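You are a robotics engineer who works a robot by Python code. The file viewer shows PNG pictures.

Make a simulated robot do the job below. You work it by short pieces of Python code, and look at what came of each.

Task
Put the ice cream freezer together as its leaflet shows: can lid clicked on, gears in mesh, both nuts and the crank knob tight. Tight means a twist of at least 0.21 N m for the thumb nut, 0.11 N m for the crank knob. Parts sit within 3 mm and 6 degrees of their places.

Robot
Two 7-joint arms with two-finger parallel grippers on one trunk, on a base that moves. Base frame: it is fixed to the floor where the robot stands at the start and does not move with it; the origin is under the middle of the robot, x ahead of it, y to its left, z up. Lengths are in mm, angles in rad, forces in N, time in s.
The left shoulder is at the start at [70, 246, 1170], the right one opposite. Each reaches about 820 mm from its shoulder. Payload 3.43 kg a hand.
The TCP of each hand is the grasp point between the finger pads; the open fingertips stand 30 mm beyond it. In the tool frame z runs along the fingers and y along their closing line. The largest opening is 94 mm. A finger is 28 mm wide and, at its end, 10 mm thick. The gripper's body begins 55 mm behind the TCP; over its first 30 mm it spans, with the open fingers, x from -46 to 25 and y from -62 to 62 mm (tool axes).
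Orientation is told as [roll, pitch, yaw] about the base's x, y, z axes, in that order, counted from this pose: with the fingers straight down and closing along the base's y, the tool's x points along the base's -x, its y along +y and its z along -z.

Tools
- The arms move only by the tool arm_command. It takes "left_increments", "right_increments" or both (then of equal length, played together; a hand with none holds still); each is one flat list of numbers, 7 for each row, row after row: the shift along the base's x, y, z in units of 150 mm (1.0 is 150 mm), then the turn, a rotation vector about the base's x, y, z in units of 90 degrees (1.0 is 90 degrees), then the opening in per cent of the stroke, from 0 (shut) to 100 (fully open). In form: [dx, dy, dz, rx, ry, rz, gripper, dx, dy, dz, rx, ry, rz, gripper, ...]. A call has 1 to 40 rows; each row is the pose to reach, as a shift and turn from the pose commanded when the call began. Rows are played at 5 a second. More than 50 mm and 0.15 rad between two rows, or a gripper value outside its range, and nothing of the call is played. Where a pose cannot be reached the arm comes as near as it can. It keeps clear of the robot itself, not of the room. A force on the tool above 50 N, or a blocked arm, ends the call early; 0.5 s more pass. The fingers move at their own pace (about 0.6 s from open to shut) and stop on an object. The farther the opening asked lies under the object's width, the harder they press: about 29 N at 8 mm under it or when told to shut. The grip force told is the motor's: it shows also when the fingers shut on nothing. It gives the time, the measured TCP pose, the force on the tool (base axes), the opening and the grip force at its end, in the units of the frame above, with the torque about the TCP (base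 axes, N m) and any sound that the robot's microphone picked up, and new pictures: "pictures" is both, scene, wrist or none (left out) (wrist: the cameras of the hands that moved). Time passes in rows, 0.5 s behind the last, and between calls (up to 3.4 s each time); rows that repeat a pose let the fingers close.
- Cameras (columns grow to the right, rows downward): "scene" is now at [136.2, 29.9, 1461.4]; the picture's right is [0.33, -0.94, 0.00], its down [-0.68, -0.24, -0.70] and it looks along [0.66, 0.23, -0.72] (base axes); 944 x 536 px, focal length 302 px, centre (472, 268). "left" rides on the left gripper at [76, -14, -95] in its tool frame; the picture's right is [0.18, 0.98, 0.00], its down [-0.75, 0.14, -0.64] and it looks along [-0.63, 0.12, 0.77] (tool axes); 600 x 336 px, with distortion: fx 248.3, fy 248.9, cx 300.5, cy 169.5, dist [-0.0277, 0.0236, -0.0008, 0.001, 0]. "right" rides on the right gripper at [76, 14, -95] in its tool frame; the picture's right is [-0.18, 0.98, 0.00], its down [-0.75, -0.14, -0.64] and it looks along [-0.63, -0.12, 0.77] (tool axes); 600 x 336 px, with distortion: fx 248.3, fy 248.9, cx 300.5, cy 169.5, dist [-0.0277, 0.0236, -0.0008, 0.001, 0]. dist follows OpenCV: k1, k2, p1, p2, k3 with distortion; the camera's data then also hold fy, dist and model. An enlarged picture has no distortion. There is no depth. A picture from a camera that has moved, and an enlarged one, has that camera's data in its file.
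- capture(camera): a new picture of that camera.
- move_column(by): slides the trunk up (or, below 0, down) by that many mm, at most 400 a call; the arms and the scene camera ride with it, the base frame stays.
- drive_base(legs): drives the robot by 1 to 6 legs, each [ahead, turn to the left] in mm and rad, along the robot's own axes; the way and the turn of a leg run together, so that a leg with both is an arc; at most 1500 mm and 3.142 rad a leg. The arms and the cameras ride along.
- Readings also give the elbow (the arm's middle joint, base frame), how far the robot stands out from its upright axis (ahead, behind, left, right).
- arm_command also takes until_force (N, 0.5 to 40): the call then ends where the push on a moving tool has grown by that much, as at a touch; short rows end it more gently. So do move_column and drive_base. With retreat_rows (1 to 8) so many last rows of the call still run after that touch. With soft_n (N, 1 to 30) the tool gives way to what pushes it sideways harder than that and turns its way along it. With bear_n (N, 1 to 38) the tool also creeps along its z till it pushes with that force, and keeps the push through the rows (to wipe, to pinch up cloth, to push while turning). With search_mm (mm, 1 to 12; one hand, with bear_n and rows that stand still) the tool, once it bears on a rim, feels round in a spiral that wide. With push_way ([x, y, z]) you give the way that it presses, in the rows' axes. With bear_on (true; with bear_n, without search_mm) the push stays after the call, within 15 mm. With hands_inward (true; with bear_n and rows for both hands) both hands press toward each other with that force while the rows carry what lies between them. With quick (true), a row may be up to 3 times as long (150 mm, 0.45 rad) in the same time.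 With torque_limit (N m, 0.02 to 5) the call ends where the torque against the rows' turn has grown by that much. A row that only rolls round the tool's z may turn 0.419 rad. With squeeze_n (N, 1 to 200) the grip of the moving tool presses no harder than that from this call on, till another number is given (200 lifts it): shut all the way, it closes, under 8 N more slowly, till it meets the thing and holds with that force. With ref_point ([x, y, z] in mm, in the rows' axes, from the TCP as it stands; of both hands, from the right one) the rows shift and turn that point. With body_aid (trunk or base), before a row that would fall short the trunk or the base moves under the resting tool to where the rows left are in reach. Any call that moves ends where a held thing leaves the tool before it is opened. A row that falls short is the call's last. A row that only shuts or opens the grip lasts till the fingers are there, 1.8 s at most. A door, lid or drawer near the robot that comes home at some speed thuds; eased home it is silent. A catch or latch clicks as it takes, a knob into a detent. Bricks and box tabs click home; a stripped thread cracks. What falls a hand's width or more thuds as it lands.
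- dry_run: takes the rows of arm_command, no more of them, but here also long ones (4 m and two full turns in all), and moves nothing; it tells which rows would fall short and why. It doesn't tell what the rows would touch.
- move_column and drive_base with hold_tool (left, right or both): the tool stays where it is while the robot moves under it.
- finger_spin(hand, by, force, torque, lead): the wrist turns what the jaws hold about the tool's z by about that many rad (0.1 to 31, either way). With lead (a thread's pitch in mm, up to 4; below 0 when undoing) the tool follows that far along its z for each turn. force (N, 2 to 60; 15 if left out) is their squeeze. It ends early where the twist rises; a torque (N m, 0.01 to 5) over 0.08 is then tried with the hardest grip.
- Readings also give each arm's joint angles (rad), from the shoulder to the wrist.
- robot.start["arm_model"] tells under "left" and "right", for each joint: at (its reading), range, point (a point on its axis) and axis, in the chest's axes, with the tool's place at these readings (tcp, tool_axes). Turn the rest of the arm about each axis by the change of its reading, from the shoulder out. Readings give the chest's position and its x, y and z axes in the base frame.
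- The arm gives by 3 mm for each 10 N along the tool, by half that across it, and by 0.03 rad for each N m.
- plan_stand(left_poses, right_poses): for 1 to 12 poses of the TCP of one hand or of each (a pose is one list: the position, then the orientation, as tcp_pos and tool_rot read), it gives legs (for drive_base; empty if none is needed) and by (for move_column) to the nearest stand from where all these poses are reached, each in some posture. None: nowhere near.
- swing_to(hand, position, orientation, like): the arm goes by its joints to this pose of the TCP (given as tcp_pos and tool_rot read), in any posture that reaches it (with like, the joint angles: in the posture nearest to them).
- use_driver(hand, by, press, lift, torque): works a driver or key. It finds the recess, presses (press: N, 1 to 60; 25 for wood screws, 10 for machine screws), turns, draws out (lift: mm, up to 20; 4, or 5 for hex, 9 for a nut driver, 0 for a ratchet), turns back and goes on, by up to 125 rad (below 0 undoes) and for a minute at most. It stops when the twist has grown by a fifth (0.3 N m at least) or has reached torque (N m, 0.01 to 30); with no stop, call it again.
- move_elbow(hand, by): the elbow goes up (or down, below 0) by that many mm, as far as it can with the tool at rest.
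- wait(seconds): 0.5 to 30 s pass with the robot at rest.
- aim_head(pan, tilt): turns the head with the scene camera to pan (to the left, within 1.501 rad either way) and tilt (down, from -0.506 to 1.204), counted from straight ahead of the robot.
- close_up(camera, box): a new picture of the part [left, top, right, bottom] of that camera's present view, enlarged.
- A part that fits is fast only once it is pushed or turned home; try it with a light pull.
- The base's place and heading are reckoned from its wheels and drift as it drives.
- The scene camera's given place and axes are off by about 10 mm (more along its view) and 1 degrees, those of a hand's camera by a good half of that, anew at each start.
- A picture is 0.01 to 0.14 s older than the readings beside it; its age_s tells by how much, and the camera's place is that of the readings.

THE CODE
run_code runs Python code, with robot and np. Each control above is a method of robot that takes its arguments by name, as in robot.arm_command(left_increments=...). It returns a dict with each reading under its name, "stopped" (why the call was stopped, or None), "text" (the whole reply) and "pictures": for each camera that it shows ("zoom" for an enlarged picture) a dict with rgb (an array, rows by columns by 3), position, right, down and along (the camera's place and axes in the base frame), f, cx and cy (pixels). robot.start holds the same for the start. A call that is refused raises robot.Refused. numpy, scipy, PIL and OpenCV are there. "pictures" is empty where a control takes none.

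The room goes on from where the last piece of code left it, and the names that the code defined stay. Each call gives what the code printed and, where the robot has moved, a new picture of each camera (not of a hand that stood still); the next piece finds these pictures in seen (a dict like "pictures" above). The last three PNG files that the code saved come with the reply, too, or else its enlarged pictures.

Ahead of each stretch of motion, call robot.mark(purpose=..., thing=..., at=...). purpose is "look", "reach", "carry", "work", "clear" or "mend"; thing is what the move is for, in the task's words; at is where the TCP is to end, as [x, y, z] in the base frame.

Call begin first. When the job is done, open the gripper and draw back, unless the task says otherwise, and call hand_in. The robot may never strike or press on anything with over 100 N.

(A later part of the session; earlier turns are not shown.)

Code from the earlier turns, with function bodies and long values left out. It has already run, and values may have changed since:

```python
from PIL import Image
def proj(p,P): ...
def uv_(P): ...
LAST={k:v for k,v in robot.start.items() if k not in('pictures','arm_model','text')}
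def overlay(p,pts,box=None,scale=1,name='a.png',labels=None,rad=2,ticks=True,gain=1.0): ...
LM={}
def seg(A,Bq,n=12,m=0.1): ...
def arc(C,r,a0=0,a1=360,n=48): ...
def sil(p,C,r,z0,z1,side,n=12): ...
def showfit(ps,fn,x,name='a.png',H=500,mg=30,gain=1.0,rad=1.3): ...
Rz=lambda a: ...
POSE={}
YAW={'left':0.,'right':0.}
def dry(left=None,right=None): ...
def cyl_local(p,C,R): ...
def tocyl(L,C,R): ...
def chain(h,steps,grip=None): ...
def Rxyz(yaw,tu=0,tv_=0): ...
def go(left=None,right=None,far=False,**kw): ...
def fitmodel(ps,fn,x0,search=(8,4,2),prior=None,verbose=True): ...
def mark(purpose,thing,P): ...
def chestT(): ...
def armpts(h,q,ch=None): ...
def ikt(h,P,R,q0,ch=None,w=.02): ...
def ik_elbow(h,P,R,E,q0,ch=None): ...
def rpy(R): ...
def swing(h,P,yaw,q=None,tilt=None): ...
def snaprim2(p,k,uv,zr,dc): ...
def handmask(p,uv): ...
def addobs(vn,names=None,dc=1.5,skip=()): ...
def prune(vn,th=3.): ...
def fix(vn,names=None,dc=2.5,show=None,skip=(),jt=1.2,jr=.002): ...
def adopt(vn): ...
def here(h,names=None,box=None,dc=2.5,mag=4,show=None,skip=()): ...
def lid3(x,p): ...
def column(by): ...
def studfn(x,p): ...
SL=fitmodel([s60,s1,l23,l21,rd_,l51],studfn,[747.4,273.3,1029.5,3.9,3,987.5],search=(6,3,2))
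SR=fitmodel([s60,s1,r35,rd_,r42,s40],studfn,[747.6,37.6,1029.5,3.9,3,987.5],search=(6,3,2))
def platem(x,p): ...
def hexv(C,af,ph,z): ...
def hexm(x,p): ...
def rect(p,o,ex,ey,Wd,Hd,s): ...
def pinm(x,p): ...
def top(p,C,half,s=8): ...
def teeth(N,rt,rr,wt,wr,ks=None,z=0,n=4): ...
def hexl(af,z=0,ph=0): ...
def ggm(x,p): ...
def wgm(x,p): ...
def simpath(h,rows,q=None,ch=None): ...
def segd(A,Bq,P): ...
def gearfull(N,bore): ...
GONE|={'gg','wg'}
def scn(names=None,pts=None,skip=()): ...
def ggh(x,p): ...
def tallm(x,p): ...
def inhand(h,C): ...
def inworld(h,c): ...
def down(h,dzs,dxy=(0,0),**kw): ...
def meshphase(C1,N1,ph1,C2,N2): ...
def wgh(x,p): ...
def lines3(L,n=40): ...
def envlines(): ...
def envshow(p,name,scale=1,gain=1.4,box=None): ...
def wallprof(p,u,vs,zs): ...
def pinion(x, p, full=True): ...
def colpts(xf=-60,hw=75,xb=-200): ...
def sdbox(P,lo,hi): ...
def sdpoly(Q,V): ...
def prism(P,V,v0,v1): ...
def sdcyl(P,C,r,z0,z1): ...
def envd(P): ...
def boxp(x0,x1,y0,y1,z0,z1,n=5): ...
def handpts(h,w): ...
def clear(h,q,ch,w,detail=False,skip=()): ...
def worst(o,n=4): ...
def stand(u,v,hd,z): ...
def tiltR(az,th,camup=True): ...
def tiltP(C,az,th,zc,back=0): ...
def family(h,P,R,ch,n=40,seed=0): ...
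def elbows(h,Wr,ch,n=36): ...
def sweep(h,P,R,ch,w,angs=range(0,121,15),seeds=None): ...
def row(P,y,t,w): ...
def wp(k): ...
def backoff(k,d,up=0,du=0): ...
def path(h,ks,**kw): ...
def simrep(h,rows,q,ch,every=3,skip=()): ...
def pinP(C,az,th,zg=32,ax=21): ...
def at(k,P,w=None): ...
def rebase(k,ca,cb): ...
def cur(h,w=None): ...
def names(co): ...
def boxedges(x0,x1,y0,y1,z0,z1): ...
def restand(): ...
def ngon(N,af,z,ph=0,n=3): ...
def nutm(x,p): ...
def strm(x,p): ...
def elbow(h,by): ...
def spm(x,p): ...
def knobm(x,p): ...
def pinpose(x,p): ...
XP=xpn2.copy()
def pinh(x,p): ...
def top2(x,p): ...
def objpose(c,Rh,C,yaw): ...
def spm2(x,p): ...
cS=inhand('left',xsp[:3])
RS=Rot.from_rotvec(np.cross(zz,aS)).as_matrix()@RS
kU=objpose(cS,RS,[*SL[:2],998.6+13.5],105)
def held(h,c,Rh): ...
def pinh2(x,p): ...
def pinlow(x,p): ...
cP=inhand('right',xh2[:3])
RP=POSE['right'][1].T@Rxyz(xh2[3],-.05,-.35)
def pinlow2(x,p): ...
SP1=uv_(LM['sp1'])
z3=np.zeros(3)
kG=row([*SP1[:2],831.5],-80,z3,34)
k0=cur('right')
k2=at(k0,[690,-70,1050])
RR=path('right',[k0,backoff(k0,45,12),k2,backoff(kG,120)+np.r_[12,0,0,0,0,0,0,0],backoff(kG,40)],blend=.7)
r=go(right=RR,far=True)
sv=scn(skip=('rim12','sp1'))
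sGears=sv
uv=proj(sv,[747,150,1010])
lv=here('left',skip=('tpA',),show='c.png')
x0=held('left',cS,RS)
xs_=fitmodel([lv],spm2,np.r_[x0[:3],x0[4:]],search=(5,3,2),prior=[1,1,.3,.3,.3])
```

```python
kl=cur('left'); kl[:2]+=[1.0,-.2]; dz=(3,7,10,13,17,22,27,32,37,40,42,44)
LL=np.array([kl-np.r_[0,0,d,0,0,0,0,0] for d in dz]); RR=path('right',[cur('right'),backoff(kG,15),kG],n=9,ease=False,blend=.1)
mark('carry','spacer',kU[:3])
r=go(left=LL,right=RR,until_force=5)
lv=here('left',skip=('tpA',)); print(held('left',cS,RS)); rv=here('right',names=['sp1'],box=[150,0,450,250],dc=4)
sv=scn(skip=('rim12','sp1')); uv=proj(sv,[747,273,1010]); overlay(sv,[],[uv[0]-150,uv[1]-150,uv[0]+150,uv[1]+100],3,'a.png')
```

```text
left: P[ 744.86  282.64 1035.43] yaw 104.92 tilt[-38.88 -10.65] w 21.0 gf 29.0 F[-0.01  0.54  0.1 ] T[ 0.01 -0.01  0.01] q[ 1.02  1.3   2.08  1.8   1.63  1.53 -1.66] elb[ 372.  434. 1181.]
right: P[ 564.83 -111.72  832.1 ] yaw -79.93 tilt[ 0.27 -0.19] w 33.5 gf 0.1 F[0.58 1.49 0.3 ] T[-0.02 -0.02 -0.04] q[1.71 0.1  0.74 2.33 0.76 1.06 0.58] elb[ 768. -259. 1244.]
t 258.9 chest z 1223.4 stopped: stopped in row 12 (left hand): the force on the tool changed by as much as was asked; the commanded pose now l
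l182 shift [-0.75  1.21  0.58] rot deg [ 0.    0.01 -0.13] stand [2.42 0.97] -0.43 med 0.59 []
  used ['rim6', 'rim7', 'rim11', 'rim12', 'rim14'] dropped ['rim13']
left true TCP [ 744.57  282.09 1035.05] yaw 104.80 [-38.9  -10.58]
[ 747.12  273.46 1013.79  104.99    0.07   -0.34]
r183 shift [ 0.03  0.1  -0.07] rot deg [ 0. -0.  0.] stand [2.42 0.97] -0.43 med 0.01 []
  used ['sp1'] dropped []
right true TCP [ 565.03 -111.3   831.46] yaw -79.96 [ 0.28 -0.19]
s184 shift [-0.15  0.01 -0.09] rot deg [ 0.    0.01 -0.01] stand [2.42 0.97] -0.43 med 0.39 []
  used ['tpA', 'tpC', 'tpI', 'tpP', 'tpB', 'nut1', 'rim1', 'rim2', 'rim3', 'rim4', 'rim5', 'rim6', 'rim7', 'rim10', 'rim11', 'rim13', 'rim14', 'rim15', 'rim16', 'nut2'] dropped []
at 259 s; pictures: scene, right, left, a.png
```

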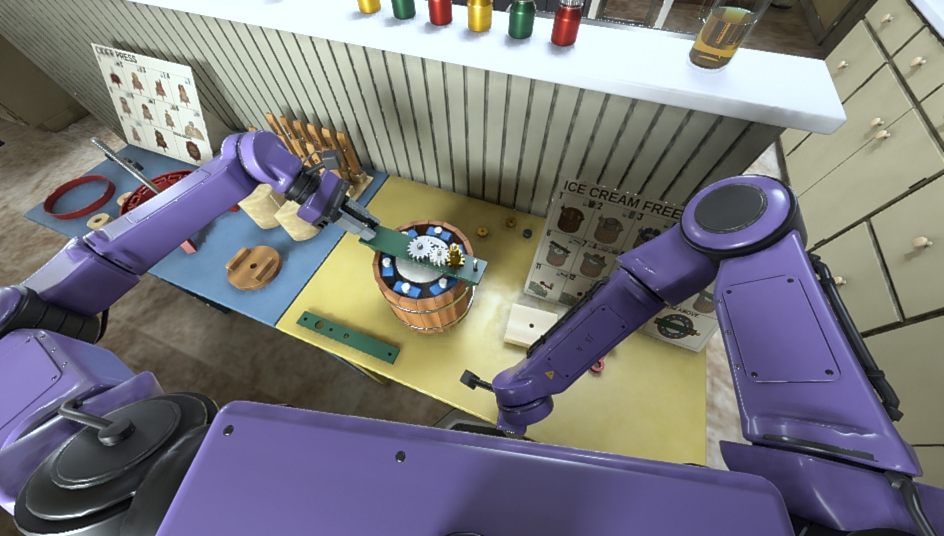

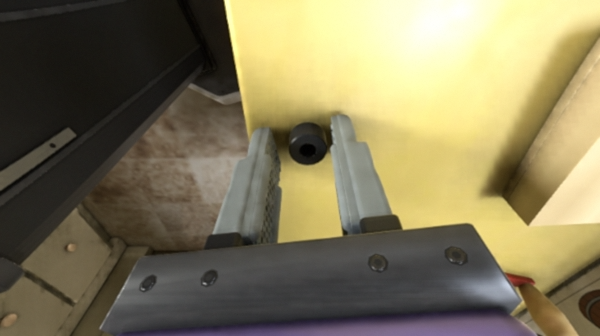

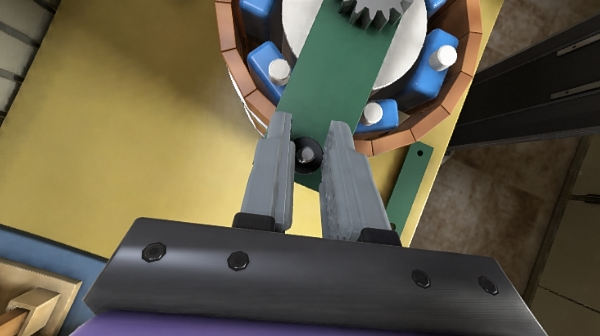

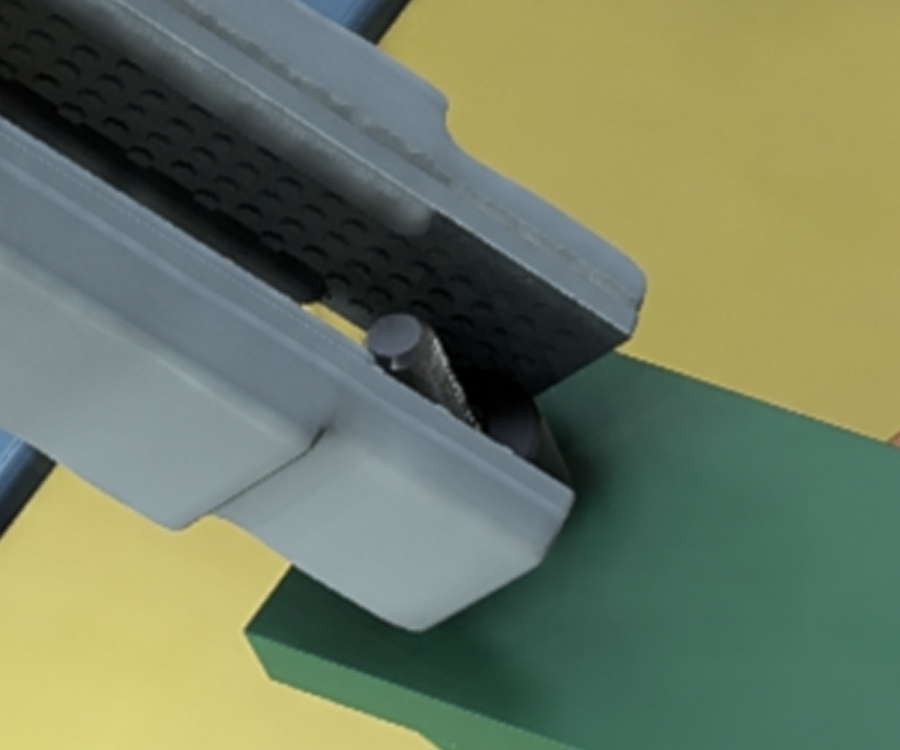

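```python
e=(kG[:3]-POSE['right'][0])*.8
mark('clear','spacer',backoff(cur('left'),20,45)[:3])
r=go(left=chain('left',[([0,0,-.8],1),([0,0,0],1,0,36),([0,0,0],1)]),right=chain('right',[(e,1),([0,0,0],1),([0,0,0],1,0,0)]))
rv=here('right',names=['sp1'],box=[200,40,420,240],mag=5,dc=3)
def spm3(x,p):
    C=np.array(x[:3]); Rm=Rxyz(0,x[3],x[4]); a0=YAW['right']
    return tocyl([arc([0,0,0],4.72,0,350,24),arc([0,0,0],10.9,a0+135,a0+225,10),arc([0,0,0],10.9,a0-45,a0+45,10),arc([0,0,-13.4],10.9,a0+140,a0+220,10)],C,Rm)
xs1=fitmodel([rv],spm3,[*SP1,0,0],search=(6,3,2),prior=[1,1,.3,.3,.3]); cS1=inhand('right',xs1[:3]); RS1=POSE['right'][1].T@Rxyz(YAW['right']); print(cS1); GONE.add('sp1')
showfit([rv],spm3,xs1,'a.png',500,mg=60,gain=1.5)
kV=row([569,295,831],90.66,z3,48)
k0=cur('left'); k2=row([625,330,1045],96,k0[4:7]*.3,46)
LL=path('left',[k0,backoff(k0,15,40),k2,backoff(kV,110)+np.r_[8,8,0,0,0,0,0,0],backoff(kV,45)],blend=.7)
kW=objpose(cS1,RS1,[*SR[:2],998.6+13.5],-88); print(kW)
k0=cur('right',0); RR=path('right',[k0,backoff(k0,70),at(k0,[640,-70,1030]),backoff(kW,58)+np.r_[-30,-22,0,0,0,0,0,0],backoff(kW,36)],blend=.7)
simrep('left',LL,np.array(LAST['left_joint angles']),chestT(),4); simrep('right',RR,np.array(LAST['right_joint angles']),chestT(),2); r=dry(left=LL,right=RR)
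```

```text
left: P[ 744.59  281.19 1033.76] yaw 104.86 tilt[-38.95 -10.57] w 35.8 gf 0.0 F[ 0.17 -0.39 -0.3 ] T[-0.01 -0.03 -0.02] q[ 1.01  1.31  2.08  1.8   1.63  1.52 -1.66] elb[ 371.  434. 1182.]
right: P[ 566.85 -109.06  831.36] yaw -79.88 tilt[ 0.3  -0.19] w 20.8 gf 28.8 F[-0.39 -0.17 -1.2 ] T[ 0.01 -0.   -0.04] q[1.71 0.1  0.74 2.32 0.76 1.06 0.57] elb[ 769. -262. 1242.]
t 260.1 chest z 1223.5 stopped:  left_mean force: [0.3, 0.2, 0.02] right_mean force: [-0.32, 0.1, 0.09]
  lag left [ 0.02 -0.9  -0.49] miss [ 0.02 -0.9  -0.49]
  lag right [ 0.17  0.87 -0.13] miss [ 0.17  0.87 -0.13]
r185 shift [ 0.27  0.21 -0.14] rot deg [ 0.01 -0.    0.  ] stand [2.42 0.97] -0.43 med 0.04 []
  used ['sp1'] dropped []
right true TCP [ 566.86 -109.06  831.79] yaw -79.86 [ 0.35 -0.19]
[ 567.13 -109.59  812.28    0.09    0.01] med res 0.53 n 47
[-0.68  0.08 19.5 ]
[ 747.33   38.36 1031.6   -88.      0.32   -0.24    0.      0.  ]
0 [ 744.  284. 1047.  105.] elb [ 378.  436. 1185.] q [ 1.04  1.3   2.09  1.79  1.63  1.56 -1.66] err 0 [(('tips', 'tub'), 37.3), (('fing', 'tub'), 55.8), (('body', 'bridge'), 64.7)]
4 [ 663.  317. 1058.   99.] elb [ 313.  436. 1223.] q [ 1.09  1.56  2.09  2.07  1.38  1.71 -1.71] err 0 [(('tips', 'tub'), 73.3), (('fing', 'tub'), 91.9), (('body', 'bridge'), 101.9)]
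8 [583. 306. 953.  91.] elb [ 281.  429. 1236.] q [ 0.92  1.69  1.91  2.38  0.97  1.53 -1.54] err 0 [(('body', 'tub'), 75.0), (('cam', 'tub'), 75.8), (('fing', 'tub'), 79.0)]
11 [569. 295. 876.  91.] elb [ 300.  433. 1212.] q [ 0.79  1.6   1.78  2.33  0.78  1.36 -1.38] err 0 [(('cam', 'tub'), 39.7), (('body', 'tub'), 68.4), (('fing', 'tub'), 80.6)]
0 [ 567. -109.  845.  -80.] elb [ 768. -268. 1253.] q [1.74 0.13 0.76 2.35 0.79 1.06 0.55] err 0 [(('body', 'table'), 100.9), (('back', 'table'), 117.9), (('cam', 'tub'), 122.8)]
2 [ 573. -106.  910.  -80.] elb [ 763. -297. 1301.] q [1.91 0.23 0.9  2.46 1.   1.11 0.42] err 0 [(('cam', 'tub'), 121.3), (('cam', 'bridge'), 129.3), (('body', 'bridge'), 142.8)]
4 [608. -87. 975. -80.] elb [ 752. -337. 1337.] q [2.04 0.36 1.05 2.43 1.29 1.2  0.12] err 0 [(('body', 'bridge'), 104.7), (('cam', 'bridge'), 104.9), (('cam', 'tub'), 121.2)]
6 [ 648.  -61. 1035.  -81.] elb [ 741. -355. 1358.] q [ 2.12  0.42  1.17  2.3   1.49  1.33 -0.13] err 0 [(('body', 'bridge'), 90.9), (('body', 'studs'), 105.0), (('cam', 'pin'), 111.1)]
8 [ 693.  -11. 1071.  -85.] elb [ 739. -328. 1365.] q [ 2.13  0.32  1.22  2.04  1.58  1.44 -0.26] err 0 [(('tips', 'tub'), 82.1), (('body', 'pin'), 89.4), (('fing', 'tub'), 96.7)]
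10 [ 738.   31. 1074.  -88.] elb [ 741. -293. 1357.] q [ 2.09  0.21  1.2   1.78  1.6   1.48 -0.37] err 0 [(('tips', 'tub'), 64.9), (('body', 'pin'), 72.0), (('fing', 'tub'), 84.8)]
11 [ 747.   38. 1068.  -88.] elb [ 742. -285. 1351.] q [ 2.07  0.18  1.19  1.73  1.6   1.47 -0.39] err 0 [(('tips', 'tub'), 57.6), (('body', 'pin'), 63.7), (('fing', 'tub'), 77.6)]
{'left': 12, 'right': 12} every row is in reach
at 260 s; pictures: scene, right, left, a.png
```

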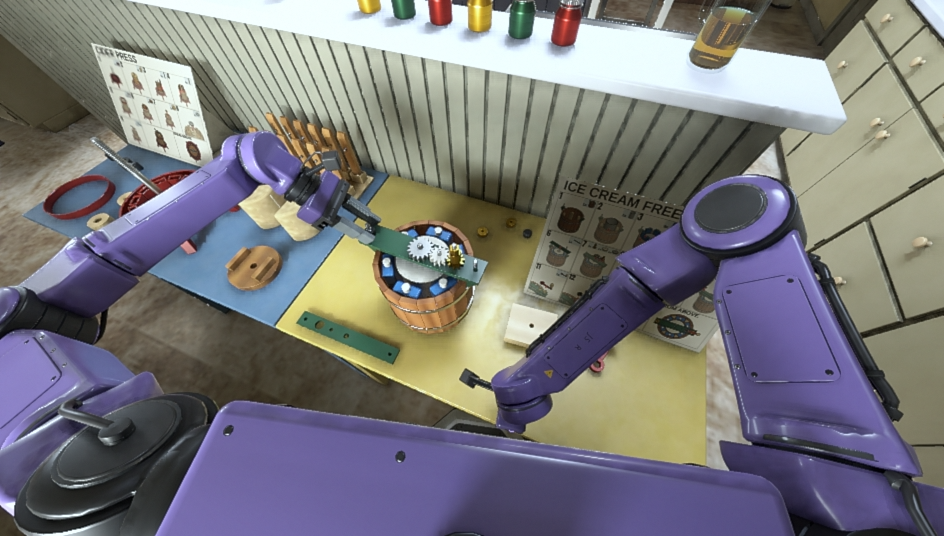

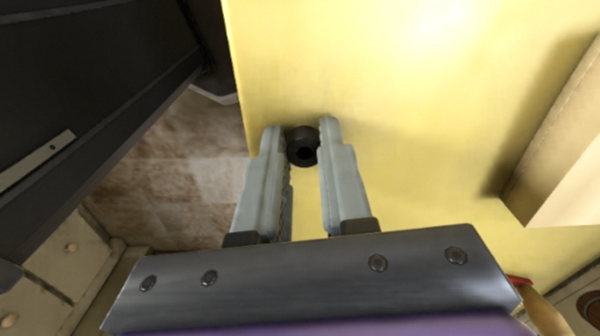

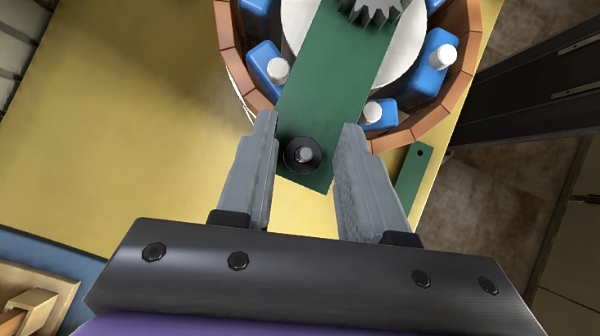

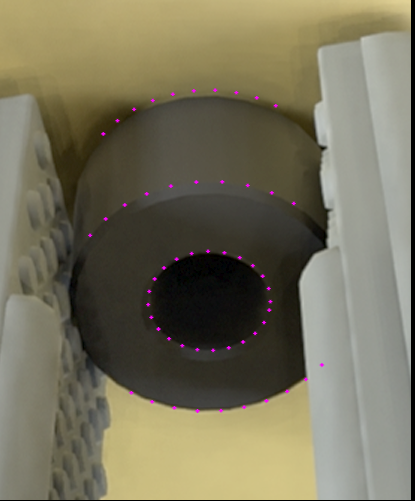

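```python
print(LL[:4,:3].round()); assert LL[1,2]>1066 and LL[1,0]>733
mark('carry','spacer',kW[:3])
r=go(left=LL,right=RR,far=True)
rv=here('right',skip=('tpA','tpC','tpI','tpP','tpB'),show='c.png'); x0=held('right',cS1,RS1); print(x0)
lv=here('left',names=['tpA','tpC','tpI','tpP','tpB'],dc=3)
sv=scn(skip=('rim12','tpA','tpC','tpI','tpP','tpB'))
def spsc(x,p):
    C=np.array(x[:3]); e=p['position'][:2]-C[:2]; ea=np.degrees(np.arctan2(e[1],e[0]))
    return [arc(C,4.72,0,350,24),arc(C-[0,0,13],10.9,ea-80,ea+80,14),arc(C,10.7,ea+100,ea+260,14)]
Image.fromarray(np.hstack([showfit([sv],lambda x,p:spsc(x,p)+[sil(p,SR[:2],4,1001,1028,s) for s in(-1,1)],x0,None,600,mg=50),showfit([rv],lambda x,p:spm3(x,p)+[sil(p,SR[:2],4,1001,1028,s) for s in(-1,1)],np.r_[x0[:3],0,0],None,600,mg=50,gain=1.4)])).save('a.png')
```

```text
[[ 744.  284. 1047.]
 [ 740.  289. 1073.]
 [ 714.  300. 1076.]
 [ 688.  309. 1067.]]
left: P[570.01 293.2  875.47] yaw 90.80 tilt[-0.15 -0.28] w 47.6 gf 0.1 F[-0.6   0.12 -1.  ] T[0.01 0.04 0.  ] q[ 0.91  1.6   1.65  2.34  0.77  1.36 -1.37] elb[ 296.  429. 1213.]
right: P[ 748.66   38.7  1066.47] yaw -88.09 tilt[ 0.12 -0.38] w 20.8 gf 28.8 F[-0.54 -0.01  0.6 ] T[ 0.01 -0.01  0.02] q[ 2.08  0.17  1.18  1.73  1.62  1.46 -0.39] elb[ 739. -280. 1356.]
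t 263.1 chest z 1223.5 stopped: 
  lag left [ 1.01 -1.8  -0.53] miss [ 1.01 -1.8  -0.53]
  lag right [ 1.48  0.54 -1.14] miss [ 1.48  0.54 -1.14]
r186 shift [0.55 0.03 0.2 ] rot deg [-0.04 -0.06  0.04] stand [2.42 0.97] -0.43 med 0.24 []
  used ['crank', 'rim1', 'rim15', 'rim16'] dropped []
right true TCP [ 748.89   38.67 1066.69] yaw -88.07 [ 0.1  -0.43]
[ 749.15   38.03 1047.19  -88.07   -0.22   -0.19]
l187 shift [-0.21  1.34  0.55] rot deg [ 0.03  0.01 -0.01] stand [2.42 0.97] -0.43 med 0.21 []
  used ['tpC', 'tpI', 'tpP', 'tpB'] dropped []
left true TCP [570.52 292.83 875.78] yaw 90.76 [-0.16 -0.23]
s188 shift [-0.17 -0.06  0.07] rot deg [ 0.01  0.01 -0.01] stand [2.42 0.97] -0.43 med 0.49 []
  used ['nut1', 'rim4', 'rim5', 'rim6', 'rim7', 'rim10', 'rim11', 'rim13', 'rim14', 'rim15', 'rim16'] dropped []
at 263 s; pictures: scene, right, left, c.png, a.png
```

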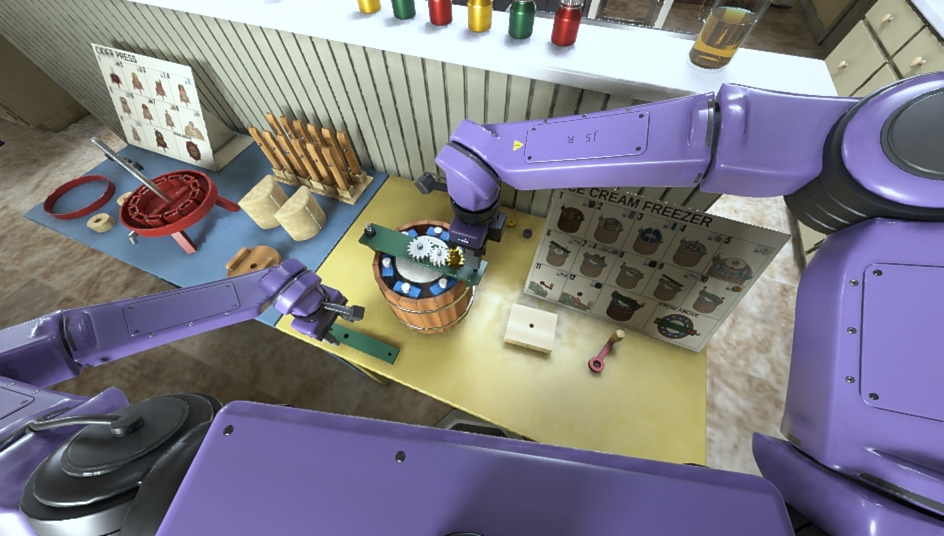

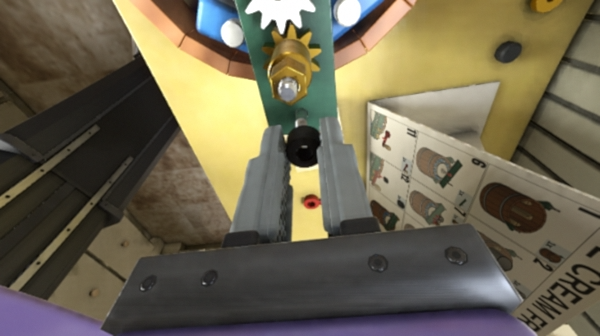

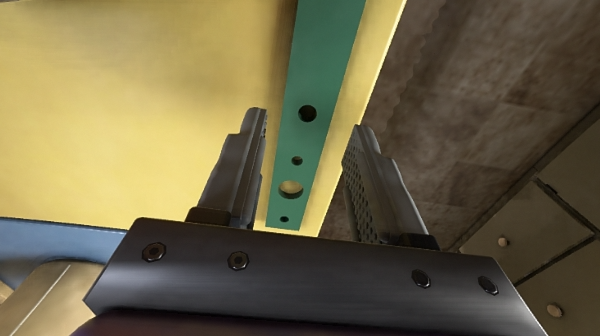

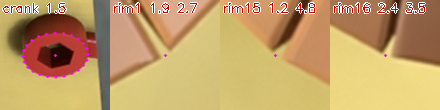

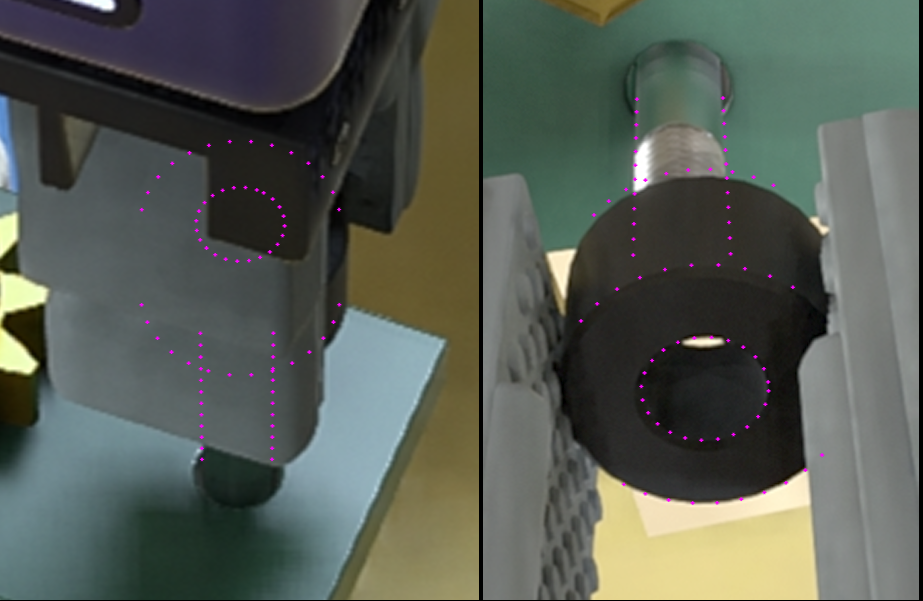

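```python
kr=cur('right'); kr[:2]+=[-1.3,0]; dz=(1,2.5,4,7,11,16,21,26,30,33,35,37,38)
RR=np.array([kr-np.r_[0,0,d,0,0,0,0,0] for d in dz]); LL=path('left',[cur('left'),backoff(kV,15),kV],n=10,ease=False,blend=.1)
r=go(left=LL,right=RR,until_force=5)
rv=here('right',skip=('tpA','tpC','tpI','tpP','tpB')); x0=held('right',cS1,RS1); print(x0)
lv=here('left',names=['tpC','tpI','tpP','tpB'],dc=3)
overlay(rv,[],[950,200,1500,900],1,'a.png',gain=1.3)
```

```text
left: P[568.27 297.06 842.99] yaw 90.75 tilt[0.18 0.38] w 47.6 gf 0.0 F[-0.52 -0.23  0.  ] T[ 0.01 -0.01  0.03] q[ 0.89  1.54  1.59  2.27  0.73  1.29 -1.34] elb[ 306.  431. 1201.]
right: P[ 747.5    40.43 1046.18] yaw -88.11 tilt[ 0.12 -0.59] w 20.8 gf 29.2 F[ 3.    1.09 -0.6 ] T[ 0.05 -0.05  0.01] q[ 2.05  0.16  1.16  1.74  1.59  1.42 -0.35] elb[ 746. -278. 1343.]
t 265.5 chest z 1223.4 stopped: stopped in row 9 (right hand): the force on the tool changed by as much as was asked; the commanded pose now l
r189 shift [-0.91 -1.58  0.59] rot deg [ 0.03 -0.04  0.1 ] stand [2.42 0.97] -0.43 med 0.66 []
  used ['crank', 'nut1', 'rim1', 'rim15', 'rim16'] dropped []
right true TCP [ 746.28   39.34 1046.33] yaw -88.00 [ 0.17 -0.67]
[ 746.61   38.72 1026.83  -88.     -0.15   -0.43]
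l190 shift [0.12 1.01 0.84] rot deg [0.03 0.   0.01] stand [2.42 0.97] -0.43 med 0.15 []
  used ['tpC', 'tpI', 'tpP'] dropped []
left true TCP [568.68 296.84 843.23] yaw 90.75 [0.22 0.35]
at 265 s; pictures: scene, right, left, a.png
```

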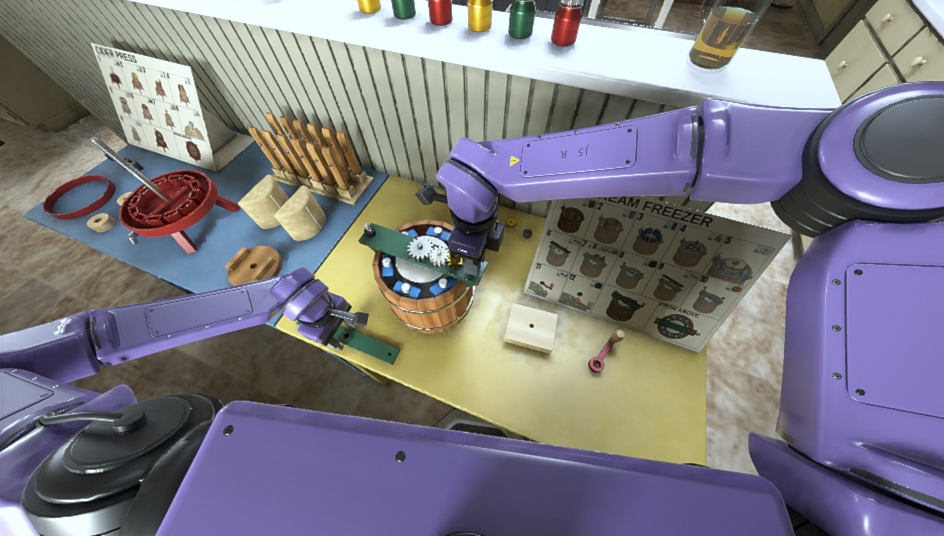

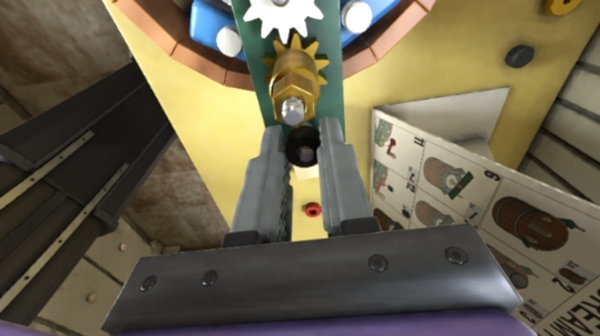

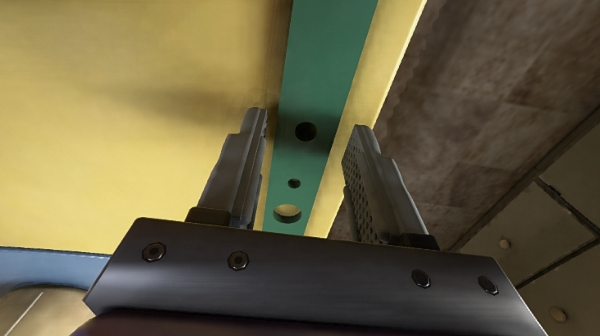

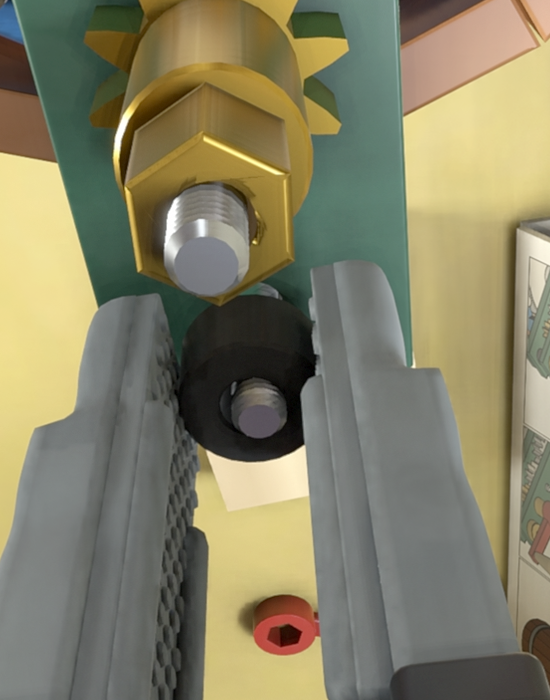

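```python
kr=cur('right'); kr[:2]+=[1.2,-.4]; dz=(0,3,7,11,13.5,15.5,17.5)
RR=np.array([kr-np.r_[0,0,d,0,0,0,0,0] for d in dz]); kV2=kV.copy(); kV2[:2]=[569.0,296]; LL=path('left',[cur('left'),kV2],n=4,ease=False)
r=go(left=LL,right=RR,until_force=7)
rv=here('right',skip=('tpA','tpC','tpI','tpP','tpB')); x0=held('right',cS1,RS1); print(x0)
lv=here('left',names=['tpC','tpI','tpP','tpB'],dc=3)
overlay(rv,[],[950,200,1500,900],1,'a.png',gain=1.3)
```

```text
left: P[568.52 295.75 831.32] yaw 90.68 tilt[ 0.35 -0.05] w 47.6 gf 0.0 F[ 0.21 -0.3   0.2 ] T[-0.01 -0.01  0.01] q[ 0.87  1.52  1.57  2.25  0.7   1.26 -1.31] elb[ 311.  431. 1196.]
right: P[ 746.11   38.37 1032.45] yaw -88.11 tilt[ 0.1 -0.5] w 20.8 gf 29.1 F[-0.66 -0.6   1.5 ] T[-0.01  0.01  0.01] q[ 2.02  0.16  1.15  1.74  1.58  1.4  -0.33] elb[ 749. -278. 1337.]
t 267.9 chest z 1223.4 stopped: stopped in row 7 (right hand): the force on the tool changed by as much as was asked; the commanded pose now l
r191 shift [-0.1  -0.87  0.44] rot deg [0.02 0.   0.08] stand [2.42 0.97] -0.43 med 0.46 []
  used ['crank', 'nut1', 'rim1', 'rim2', 'rim15', 'rim16'] dropped []
right true TCP [ 746.91   38.64 1032.56] yaw -88.05 [ 0.13 -0.53]
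[ 747.2    38.01 1013.06  -88.06   -0.19   -0.29]
l192 shift [-0.17  0.45  0.1 ] rot deg [0.01 0.   0.  ] stand [2.42 0.97] -0.43 med 0.11 []
  used ['tpC', 'tpI'] dropped []
left true TCP [568.02 295.36 830.57] yaw 90.67 [ 0.36 -0.03]
at 268 s; pictures: scene, right, left, a.png
```

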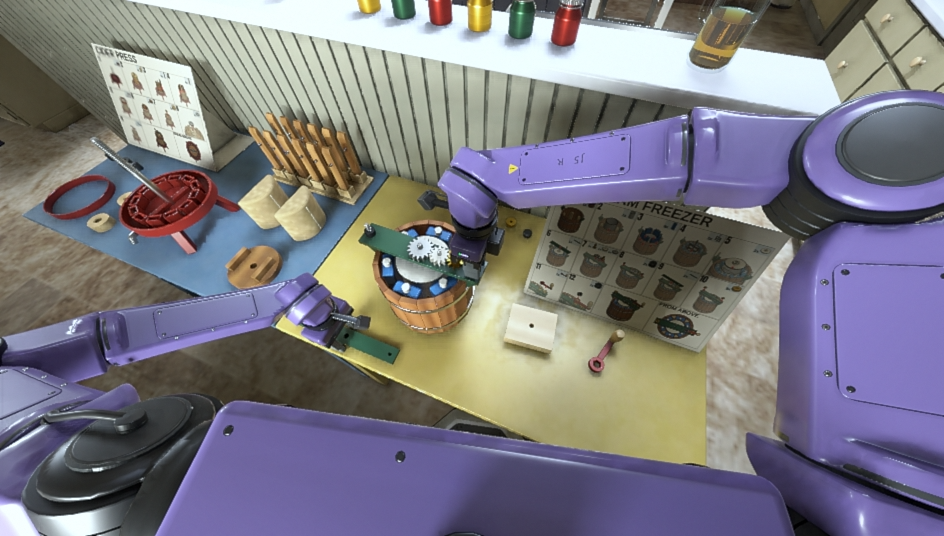

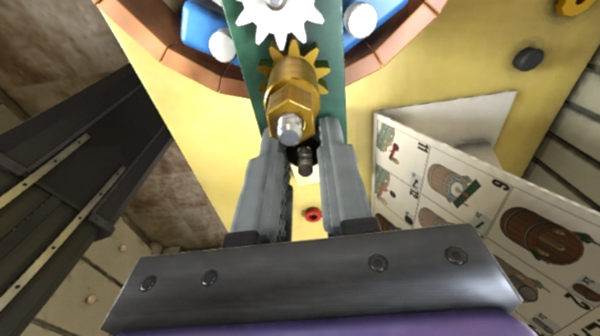

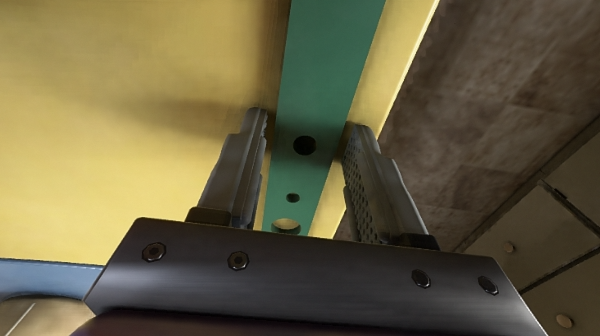

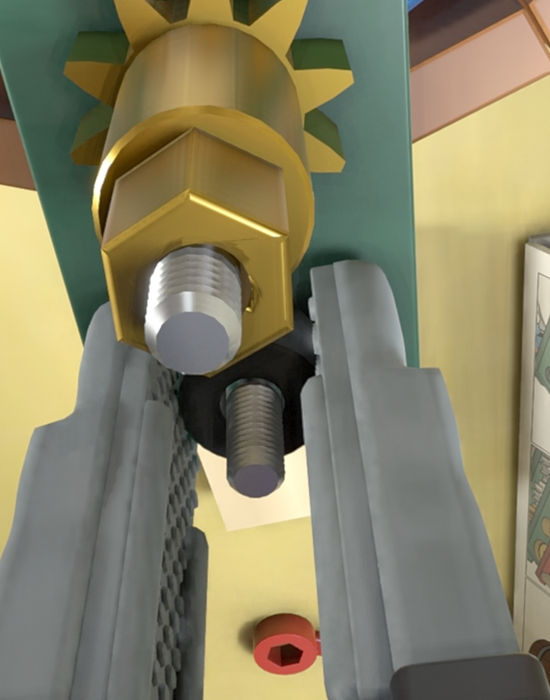

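```python
mark('reach','top plate',kV2[:3])
r=go(right=chain('right',[([0,0,-.5],1),([0,0,0],1,0,36)]),left=chain('left',[([.8,0,.2],1),([0,0,0],1,0,0)]))
lv=here('left',names=['tpC','tpI'],dc=3); lTP=lv
TPH={k:uv_(LM[k]) for k in('tpA','tpC','tpI','tpP','tpB')}; d=TPH['tpB']-TPH['tpA']; a=np.arctan2(d[1],d[0]); print({k:(Rz(-a)@(v-TPH['tpC'])).round(2) for k,v in TPH.items()})
# plate frame: as it will lie, i.e. pins' side toward -y
HY={'tpA':(117.8,4.45),'tpC':(0,6.45),'tpI':(-42.7,4.45),'tpP':(-76.4,11.4),'tpB':(-117.8,4.45)}
def tpm(x,p):
    C=np.array(x[:3]); Rm=Rxyz(*x[3:6]); hw=TPW[0]
    if p['cam']=='scene': L=[arc([0,HY[k][0],0],HY[k][1],0,350,20) for k in TPS]+[seg([s*hw,a,0],[s*hw,b,0],10) for s,a,b in TPE]
    else: L=[arc([0,HY[k][0],0],HY[k][1],0,350,24) for k in('tpC','tpI')]+[seg([s*hw,35,0],[s*hw,85,0],12) for s in(-1,1)]+[arc([0,-76.4,0],11.4,40,140,10)]
    return tocyl(L,C,Rm)
TPW=[17.9]
xtp=fitmodel([lv],tpm,[*TPH['tpC'],np.degrees(a)+90,0,0],search=(6,3,2),prior=[1,1,.1,1,.05,.05]); showfit([lv],tpm,xtp,'a.png',700,mg=60)
cT=inhand('left',xtp[:3]); RTp=POSE['left'][1].T@Rxyz(*xtp[3:6]); print(cT); GONE|=set(TPH)
kX=objpose(cT,RTp,[747.4,155.7,1012.1+8],0.08); kX[3]+=360; print(kX)
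k0=cur('left',0); k1=backoff(k0,0,60); k2=at(k0,[580,315,1010]); k3=at(kX,[625,310,1100]); k3[3]=135; k4=backoff(kX,0,66); k4[:2]+=[-20,25]; k4[3]-=14
LL=path('left',[k0,k1,k2,k3,k4,backoff(kX,0,52)],blend=1,wspeed=.135)
k0=cur('right'); RR=path('right',[k0,backoff(k0,0,50),at(k0,[745,-190,1085])],blend=.7)
print(LL[:,:4].round()); r=dry(left=LL,right=RR)
```

```text
left: P[567.58 295.68 830.7 ] yaw 90.77 tilt[0.35 0.15] w 35.7 gf 29.6 F[-1.04 -0.46  0.9 ] T[0.26 0.09 0.04] q[ 0.87  1.52  1.57  2.24  0.7   1.26 -1.31] elb[ 310.  430. 1194.]
right: P[ 747.29   39.57 1031.9 ] yaw -88.10 tilt[ 0.37 -0.29] w 36.1 gf 0.1 F[ 0.86 -0.55 -0.4 ] T[ 0.   -0.05  0.01] q[ 2.02  0.16  1.15  1.74  1.58  1.4  -0.33] elb[ 749. -277. 1338.]
t 268.9 chest z 1223.4 stopped: 
  lag left [-1.24  0.32 -0.06] miss [-1.24  0.32 -0.06]
  lag right [ 0.38  0.93 -0.17] miss [ 0.38  0.93 -0.17]
l193 shift [ 1.56  0.25 -0.09] rot deg [ 0.   -0.02 -0.03] stand [2.42 0.97] -0.43 med 0.19 []
  used ['tpC', 'tpI'] dropped []
left true TCP [569.16 295.64 830.51] yaw 90.76 [0.36 0.12]
{'tpA': array([-117.78,   -0.02,   -0.01]), 'tpC': array([0., 0., 0.]), 'tpI': array([42.75,  0.02,  0.02]), 'tpP': array([76.49,  0.09,  0.01]), 'tpB': array([117.85,  -0.02,   0.01])}
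[569.1  296.6  806.91 180.76  -0.     0.  ] med res 0.55 n 73
[-0.81  0.   23.61]
[ 747.35  156.66 1043.7   270.08   -0.36   -0.11   -0.      0.  ]
[[ 569.  296.  845.   91.]
 [ 569.  296.  873.   91.]
 [ 571.  300.  913.   91.]
 [ 575.  306.  953.   91.]
 [ 579.  312.  993.   92.]
 [ 587.  314. 1025.   98.]
 [ 595.  313. 1040.  105.]
 [ 603.  312. 1055.  113.]
 [ 610.  312. 1070.  120.]
 [ 618.  311. 1085.  128.]
 [ 625.  308. 1097.  135.]
 [ 632.  302. 1101.  143.]
 [ 638.  294. 1101.  150.]
 [ 644.  286. 1102.  158.]
 [ 651.  278. 1102.  165.]
 [ 657.  270. 1103.  173.]
 [ 663.  262. 1104.  180.]
 [ 669.  254. 1104.  188.]
 [ 676.  246. 1105.  195.]
 [ 682.  238. 1105.  203.]
 [ 688.  231. 1106.  210.]
 [ 695.  223. 1107.  217.]
 [ 701.  215. 1107.  225.]
 [ 707.  207. 1108.  232.]
 [ 714.  199. 1108.  240.]
 [ 720.  191. 1109.  247.]
 [ 727.  182. 1108.  255.]
 [ 736.  171. 1103.  262.]
 [ 744.  161. 1098.  267.]
 [ 747.  157. 1096.  270.]]
{'left': 30, 'right': 30} every row is in reach
at 269 s; pictures: scene, right, left, a.png
```

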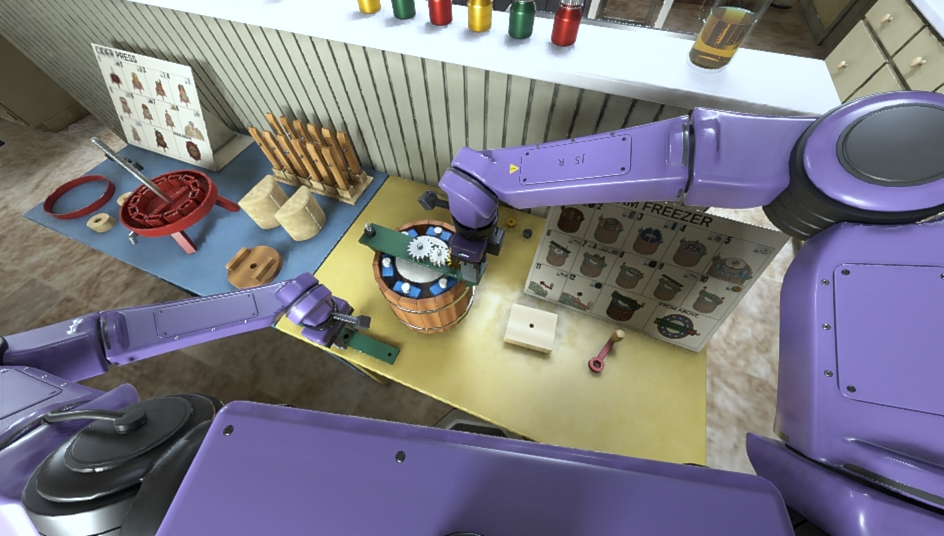

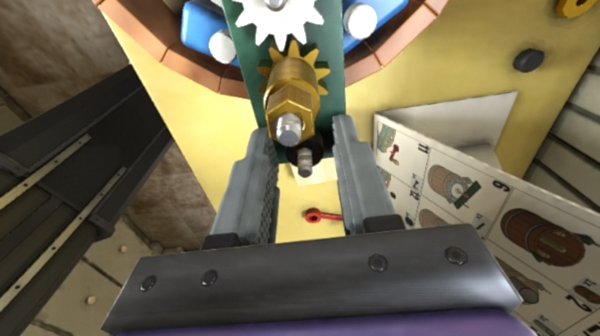

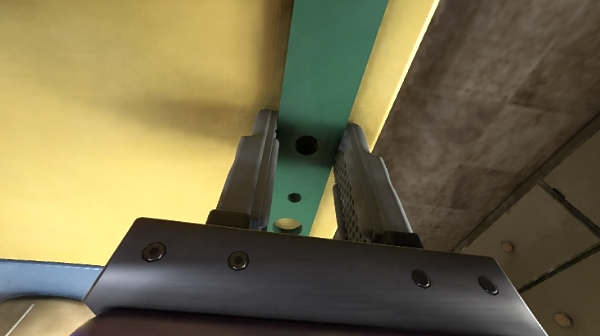

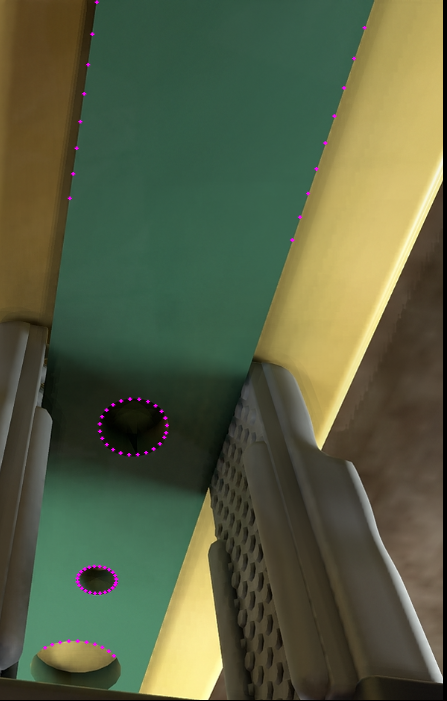

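```python
k0=cur('left',0); k1=backoff(k0,0,60); k2=at(k0,[580,315,1015]); k3=at(kX,[625,310,1105]); k3[3]=135; k4=backoff(kX,0,74); k4[:2]+=[-16,20]; k4[3]-=12
LL=path('left',[k0,k1,k2,k3,k4,backoff(kX,0,58)],blend=1,wspeed=.135)
mark('carry','top plate',kX[:3])
r=go(left=LL,right=RR,far=True)
lv=here('left',skip=('crank',),show='c.png'); sv=scn(skip=('rim12',)); x0=held('left',cT,RTp); print(x0)
TPS=list(HY); TPE=[(s,a,b) for s in(-1,1) for a,b in((-130,-30),(70,130))]
showfit([sv],tpm,x0,'a.png',600,mg=60); showfit([lv],tpm,x0,'b.png',600,mg=60)
```

```text
left: P[ 747.27  158.2  1102.34] yaw 269.70 tilt[-0.34 -0.12] w 35.7 gf 28.8 F[ 0.02 -0.22 -1.3 ] T[0.   0.01 0.  ] q[1.31 0.79 2.06 1.98 0.56 2.46 1.49] elb[ 518.  385. 1178.]
right: P[ 745.23 -189.39 1082.81] yaw -88.08 tilt[ 0.34 -0.33] w 36.1 gf 0.0 F[ 0.37 -0.15 -0.9 ] T[-0.01 -0.01  0.01] q[ 2.39  0.98  0.92  2.36  1.45  1.57 -0.61] elb[ 680. -510. 1345.]
t 275.5 chest z 1224.7 stopped: 
  lag left [-0.08  1.54  0.64] miss [-0.08  1.54  0.64]
  lag right [ 0.23  0.61 -2.19] miss [ 0.23  0.61 -2.19]
l194 shift [-0.63  0.68  0.19] rot deg [ 0.    0.08 -0.02] stand [2.42 0.97] -0.43 med 0.57 []
  used ['nut1', 'rim3', 'rim4', 'rim5', 'rim6', 'rim12', 'rim13', 'rim14', 'rim15', 'nut2'] dropped []
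left true TCP [ 745.21  158.66 1102.75] yaw 269.65 [-0.34 -0.04]
s195 shift [-0.05 -0.03  0.04] rot deg [ 0.    0.01 -0.01] stand [2.42 0.97] -0.43 med 0.38 []
  used ['nut1', 'rim3', 'rim4', 'rim5', 'rim10', 'rim11', 'rim13', 'rim14', 'rim15', 'rim16', 'nut2'] dropped []
[ 745.23  157.72 1079.15   -0.35    0.02    0.07]
at 275 s; pictures: scene, right, left, c.png, a.png, b.png
```

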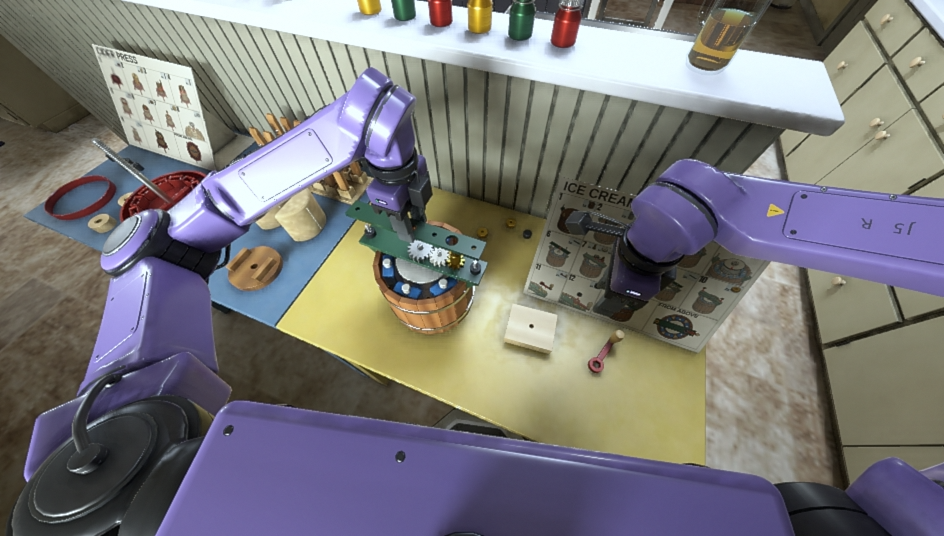

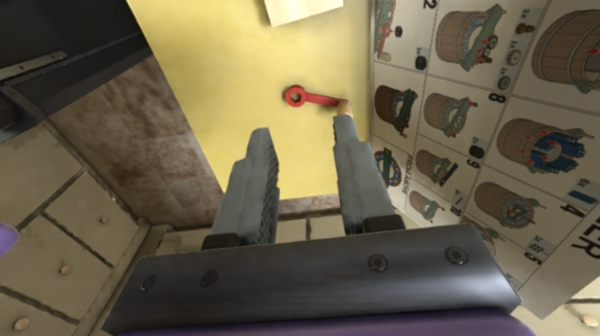

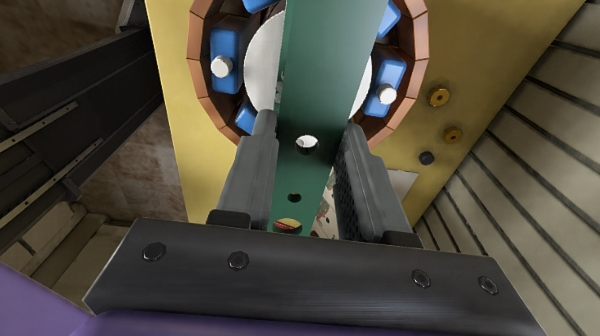

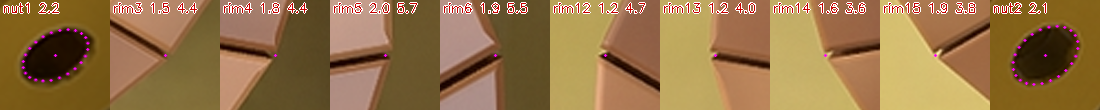

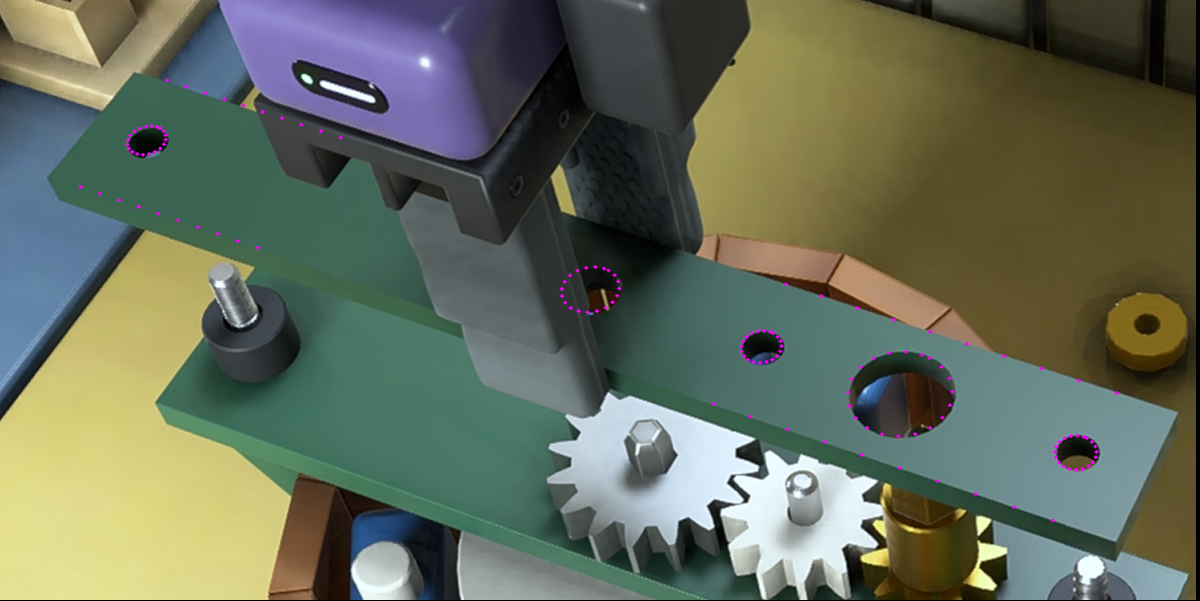

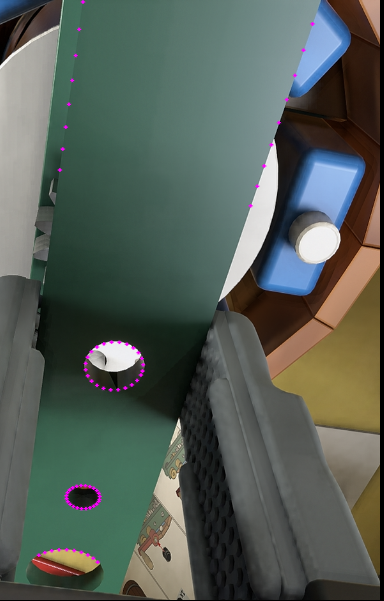

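```python
TPS=['tpA','tpI','tpP','tpB']; TPE=[(1,-130,-70),(1,-40,-5),(1,112,132),(-1,-130,-10),(-1,50,130)]
xt1=fitmodel([sv,lv],tpm,x0,search=(4,3,2),prior=[1,1,1,.5,.5,.5])
def pinst(x,p):
    C=np.array([x[0],x[1],998.6]); Rm=Rxyz(x[2]); q=cyl_local(p,C,Rm); rs,zs_,af,zt,hp=XP[6:11]; e=q['position']; ea=np.degrees(np.arctan2(e[1],e[0]))
    L=[sil(q,[0,0],rs,16,zs_-2,s) for s in(-1,1)]+[arc([0,0,zs_],rs-.3,ea-70,ea+70,14),arc([0,0,12],rs,ea-70,ea+70,14)]+hexl(af,zt,hp)
    return tocyl(L,C,Rm)
xps=fitmodel([sGears,r191,r186],pinst,[747.7,79.2,43.7],search=(6,3,2),prior=[1,1,3])
def shp(x,p): return [sil(p,x[:2],3.9,1012,1021,s) for s in(-1,1)]+[arc([*x[:2],1024.08],2.4,0,350,14)]
xsh=fitmodel([sGears,s178,r177],shp,[747.4,113],search=(3,2),prior=[1,1])
def hx(x,p): V=hexv(x[:2],7.13,x[2],1022.5); return [seg(V[i],V[i+1],6,.2) for i in range(6)]
xhx=fitmodel([sGears,r177,r168],hx,[748,155.5,-.5],search=(3,2),prior=[1,1,3])
def stud(x,p): return [arc([*x[:2],1029.7],3,0,350,14)]+([sil(p,x[:2],3.95,1014,1027,s) for s in(-1,1)] if p['cam']=='scene' or p is r191 else [])
xsr=fitmodel([sGears,r191],stud,SR[:2],search=(3,2),prior=[1,1]); xsl=fitmodel([sv,l182],stud,SL[:2],search=(3,2),prior=[1,1])
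T=np.array([xsl,xhx[:2],xsh,xps[:2],xsr]); hy=np.array([HY[k][0] for k in HY]); print('implied centre',np.c_[T[:,0],T[:,1]-hy])
showfit([sGears,r191],pinst,xps,'a.png',400)
```

```text
[ 745.3   157.35 1078.79   -0.26   -0.     -0.2 ] med res 0.28 n 198
[747.67  78.82  44.51] med res 0.57 n 226
[747.58 112.78] med res 0.33 n 108
[747.61 155.33  -0.75] med res 0.31 n 100
[747.36  37.67] med res 0.26 n 75
[747.43 273.82] med res 0.42 n 52
implied centre [[747.43 156.02]
 [747.61 155.33]
 [747.58 155.48]
 [747.67 155.22]
 [747.36 155.47]]
at 275 s; pictures: a.png
```

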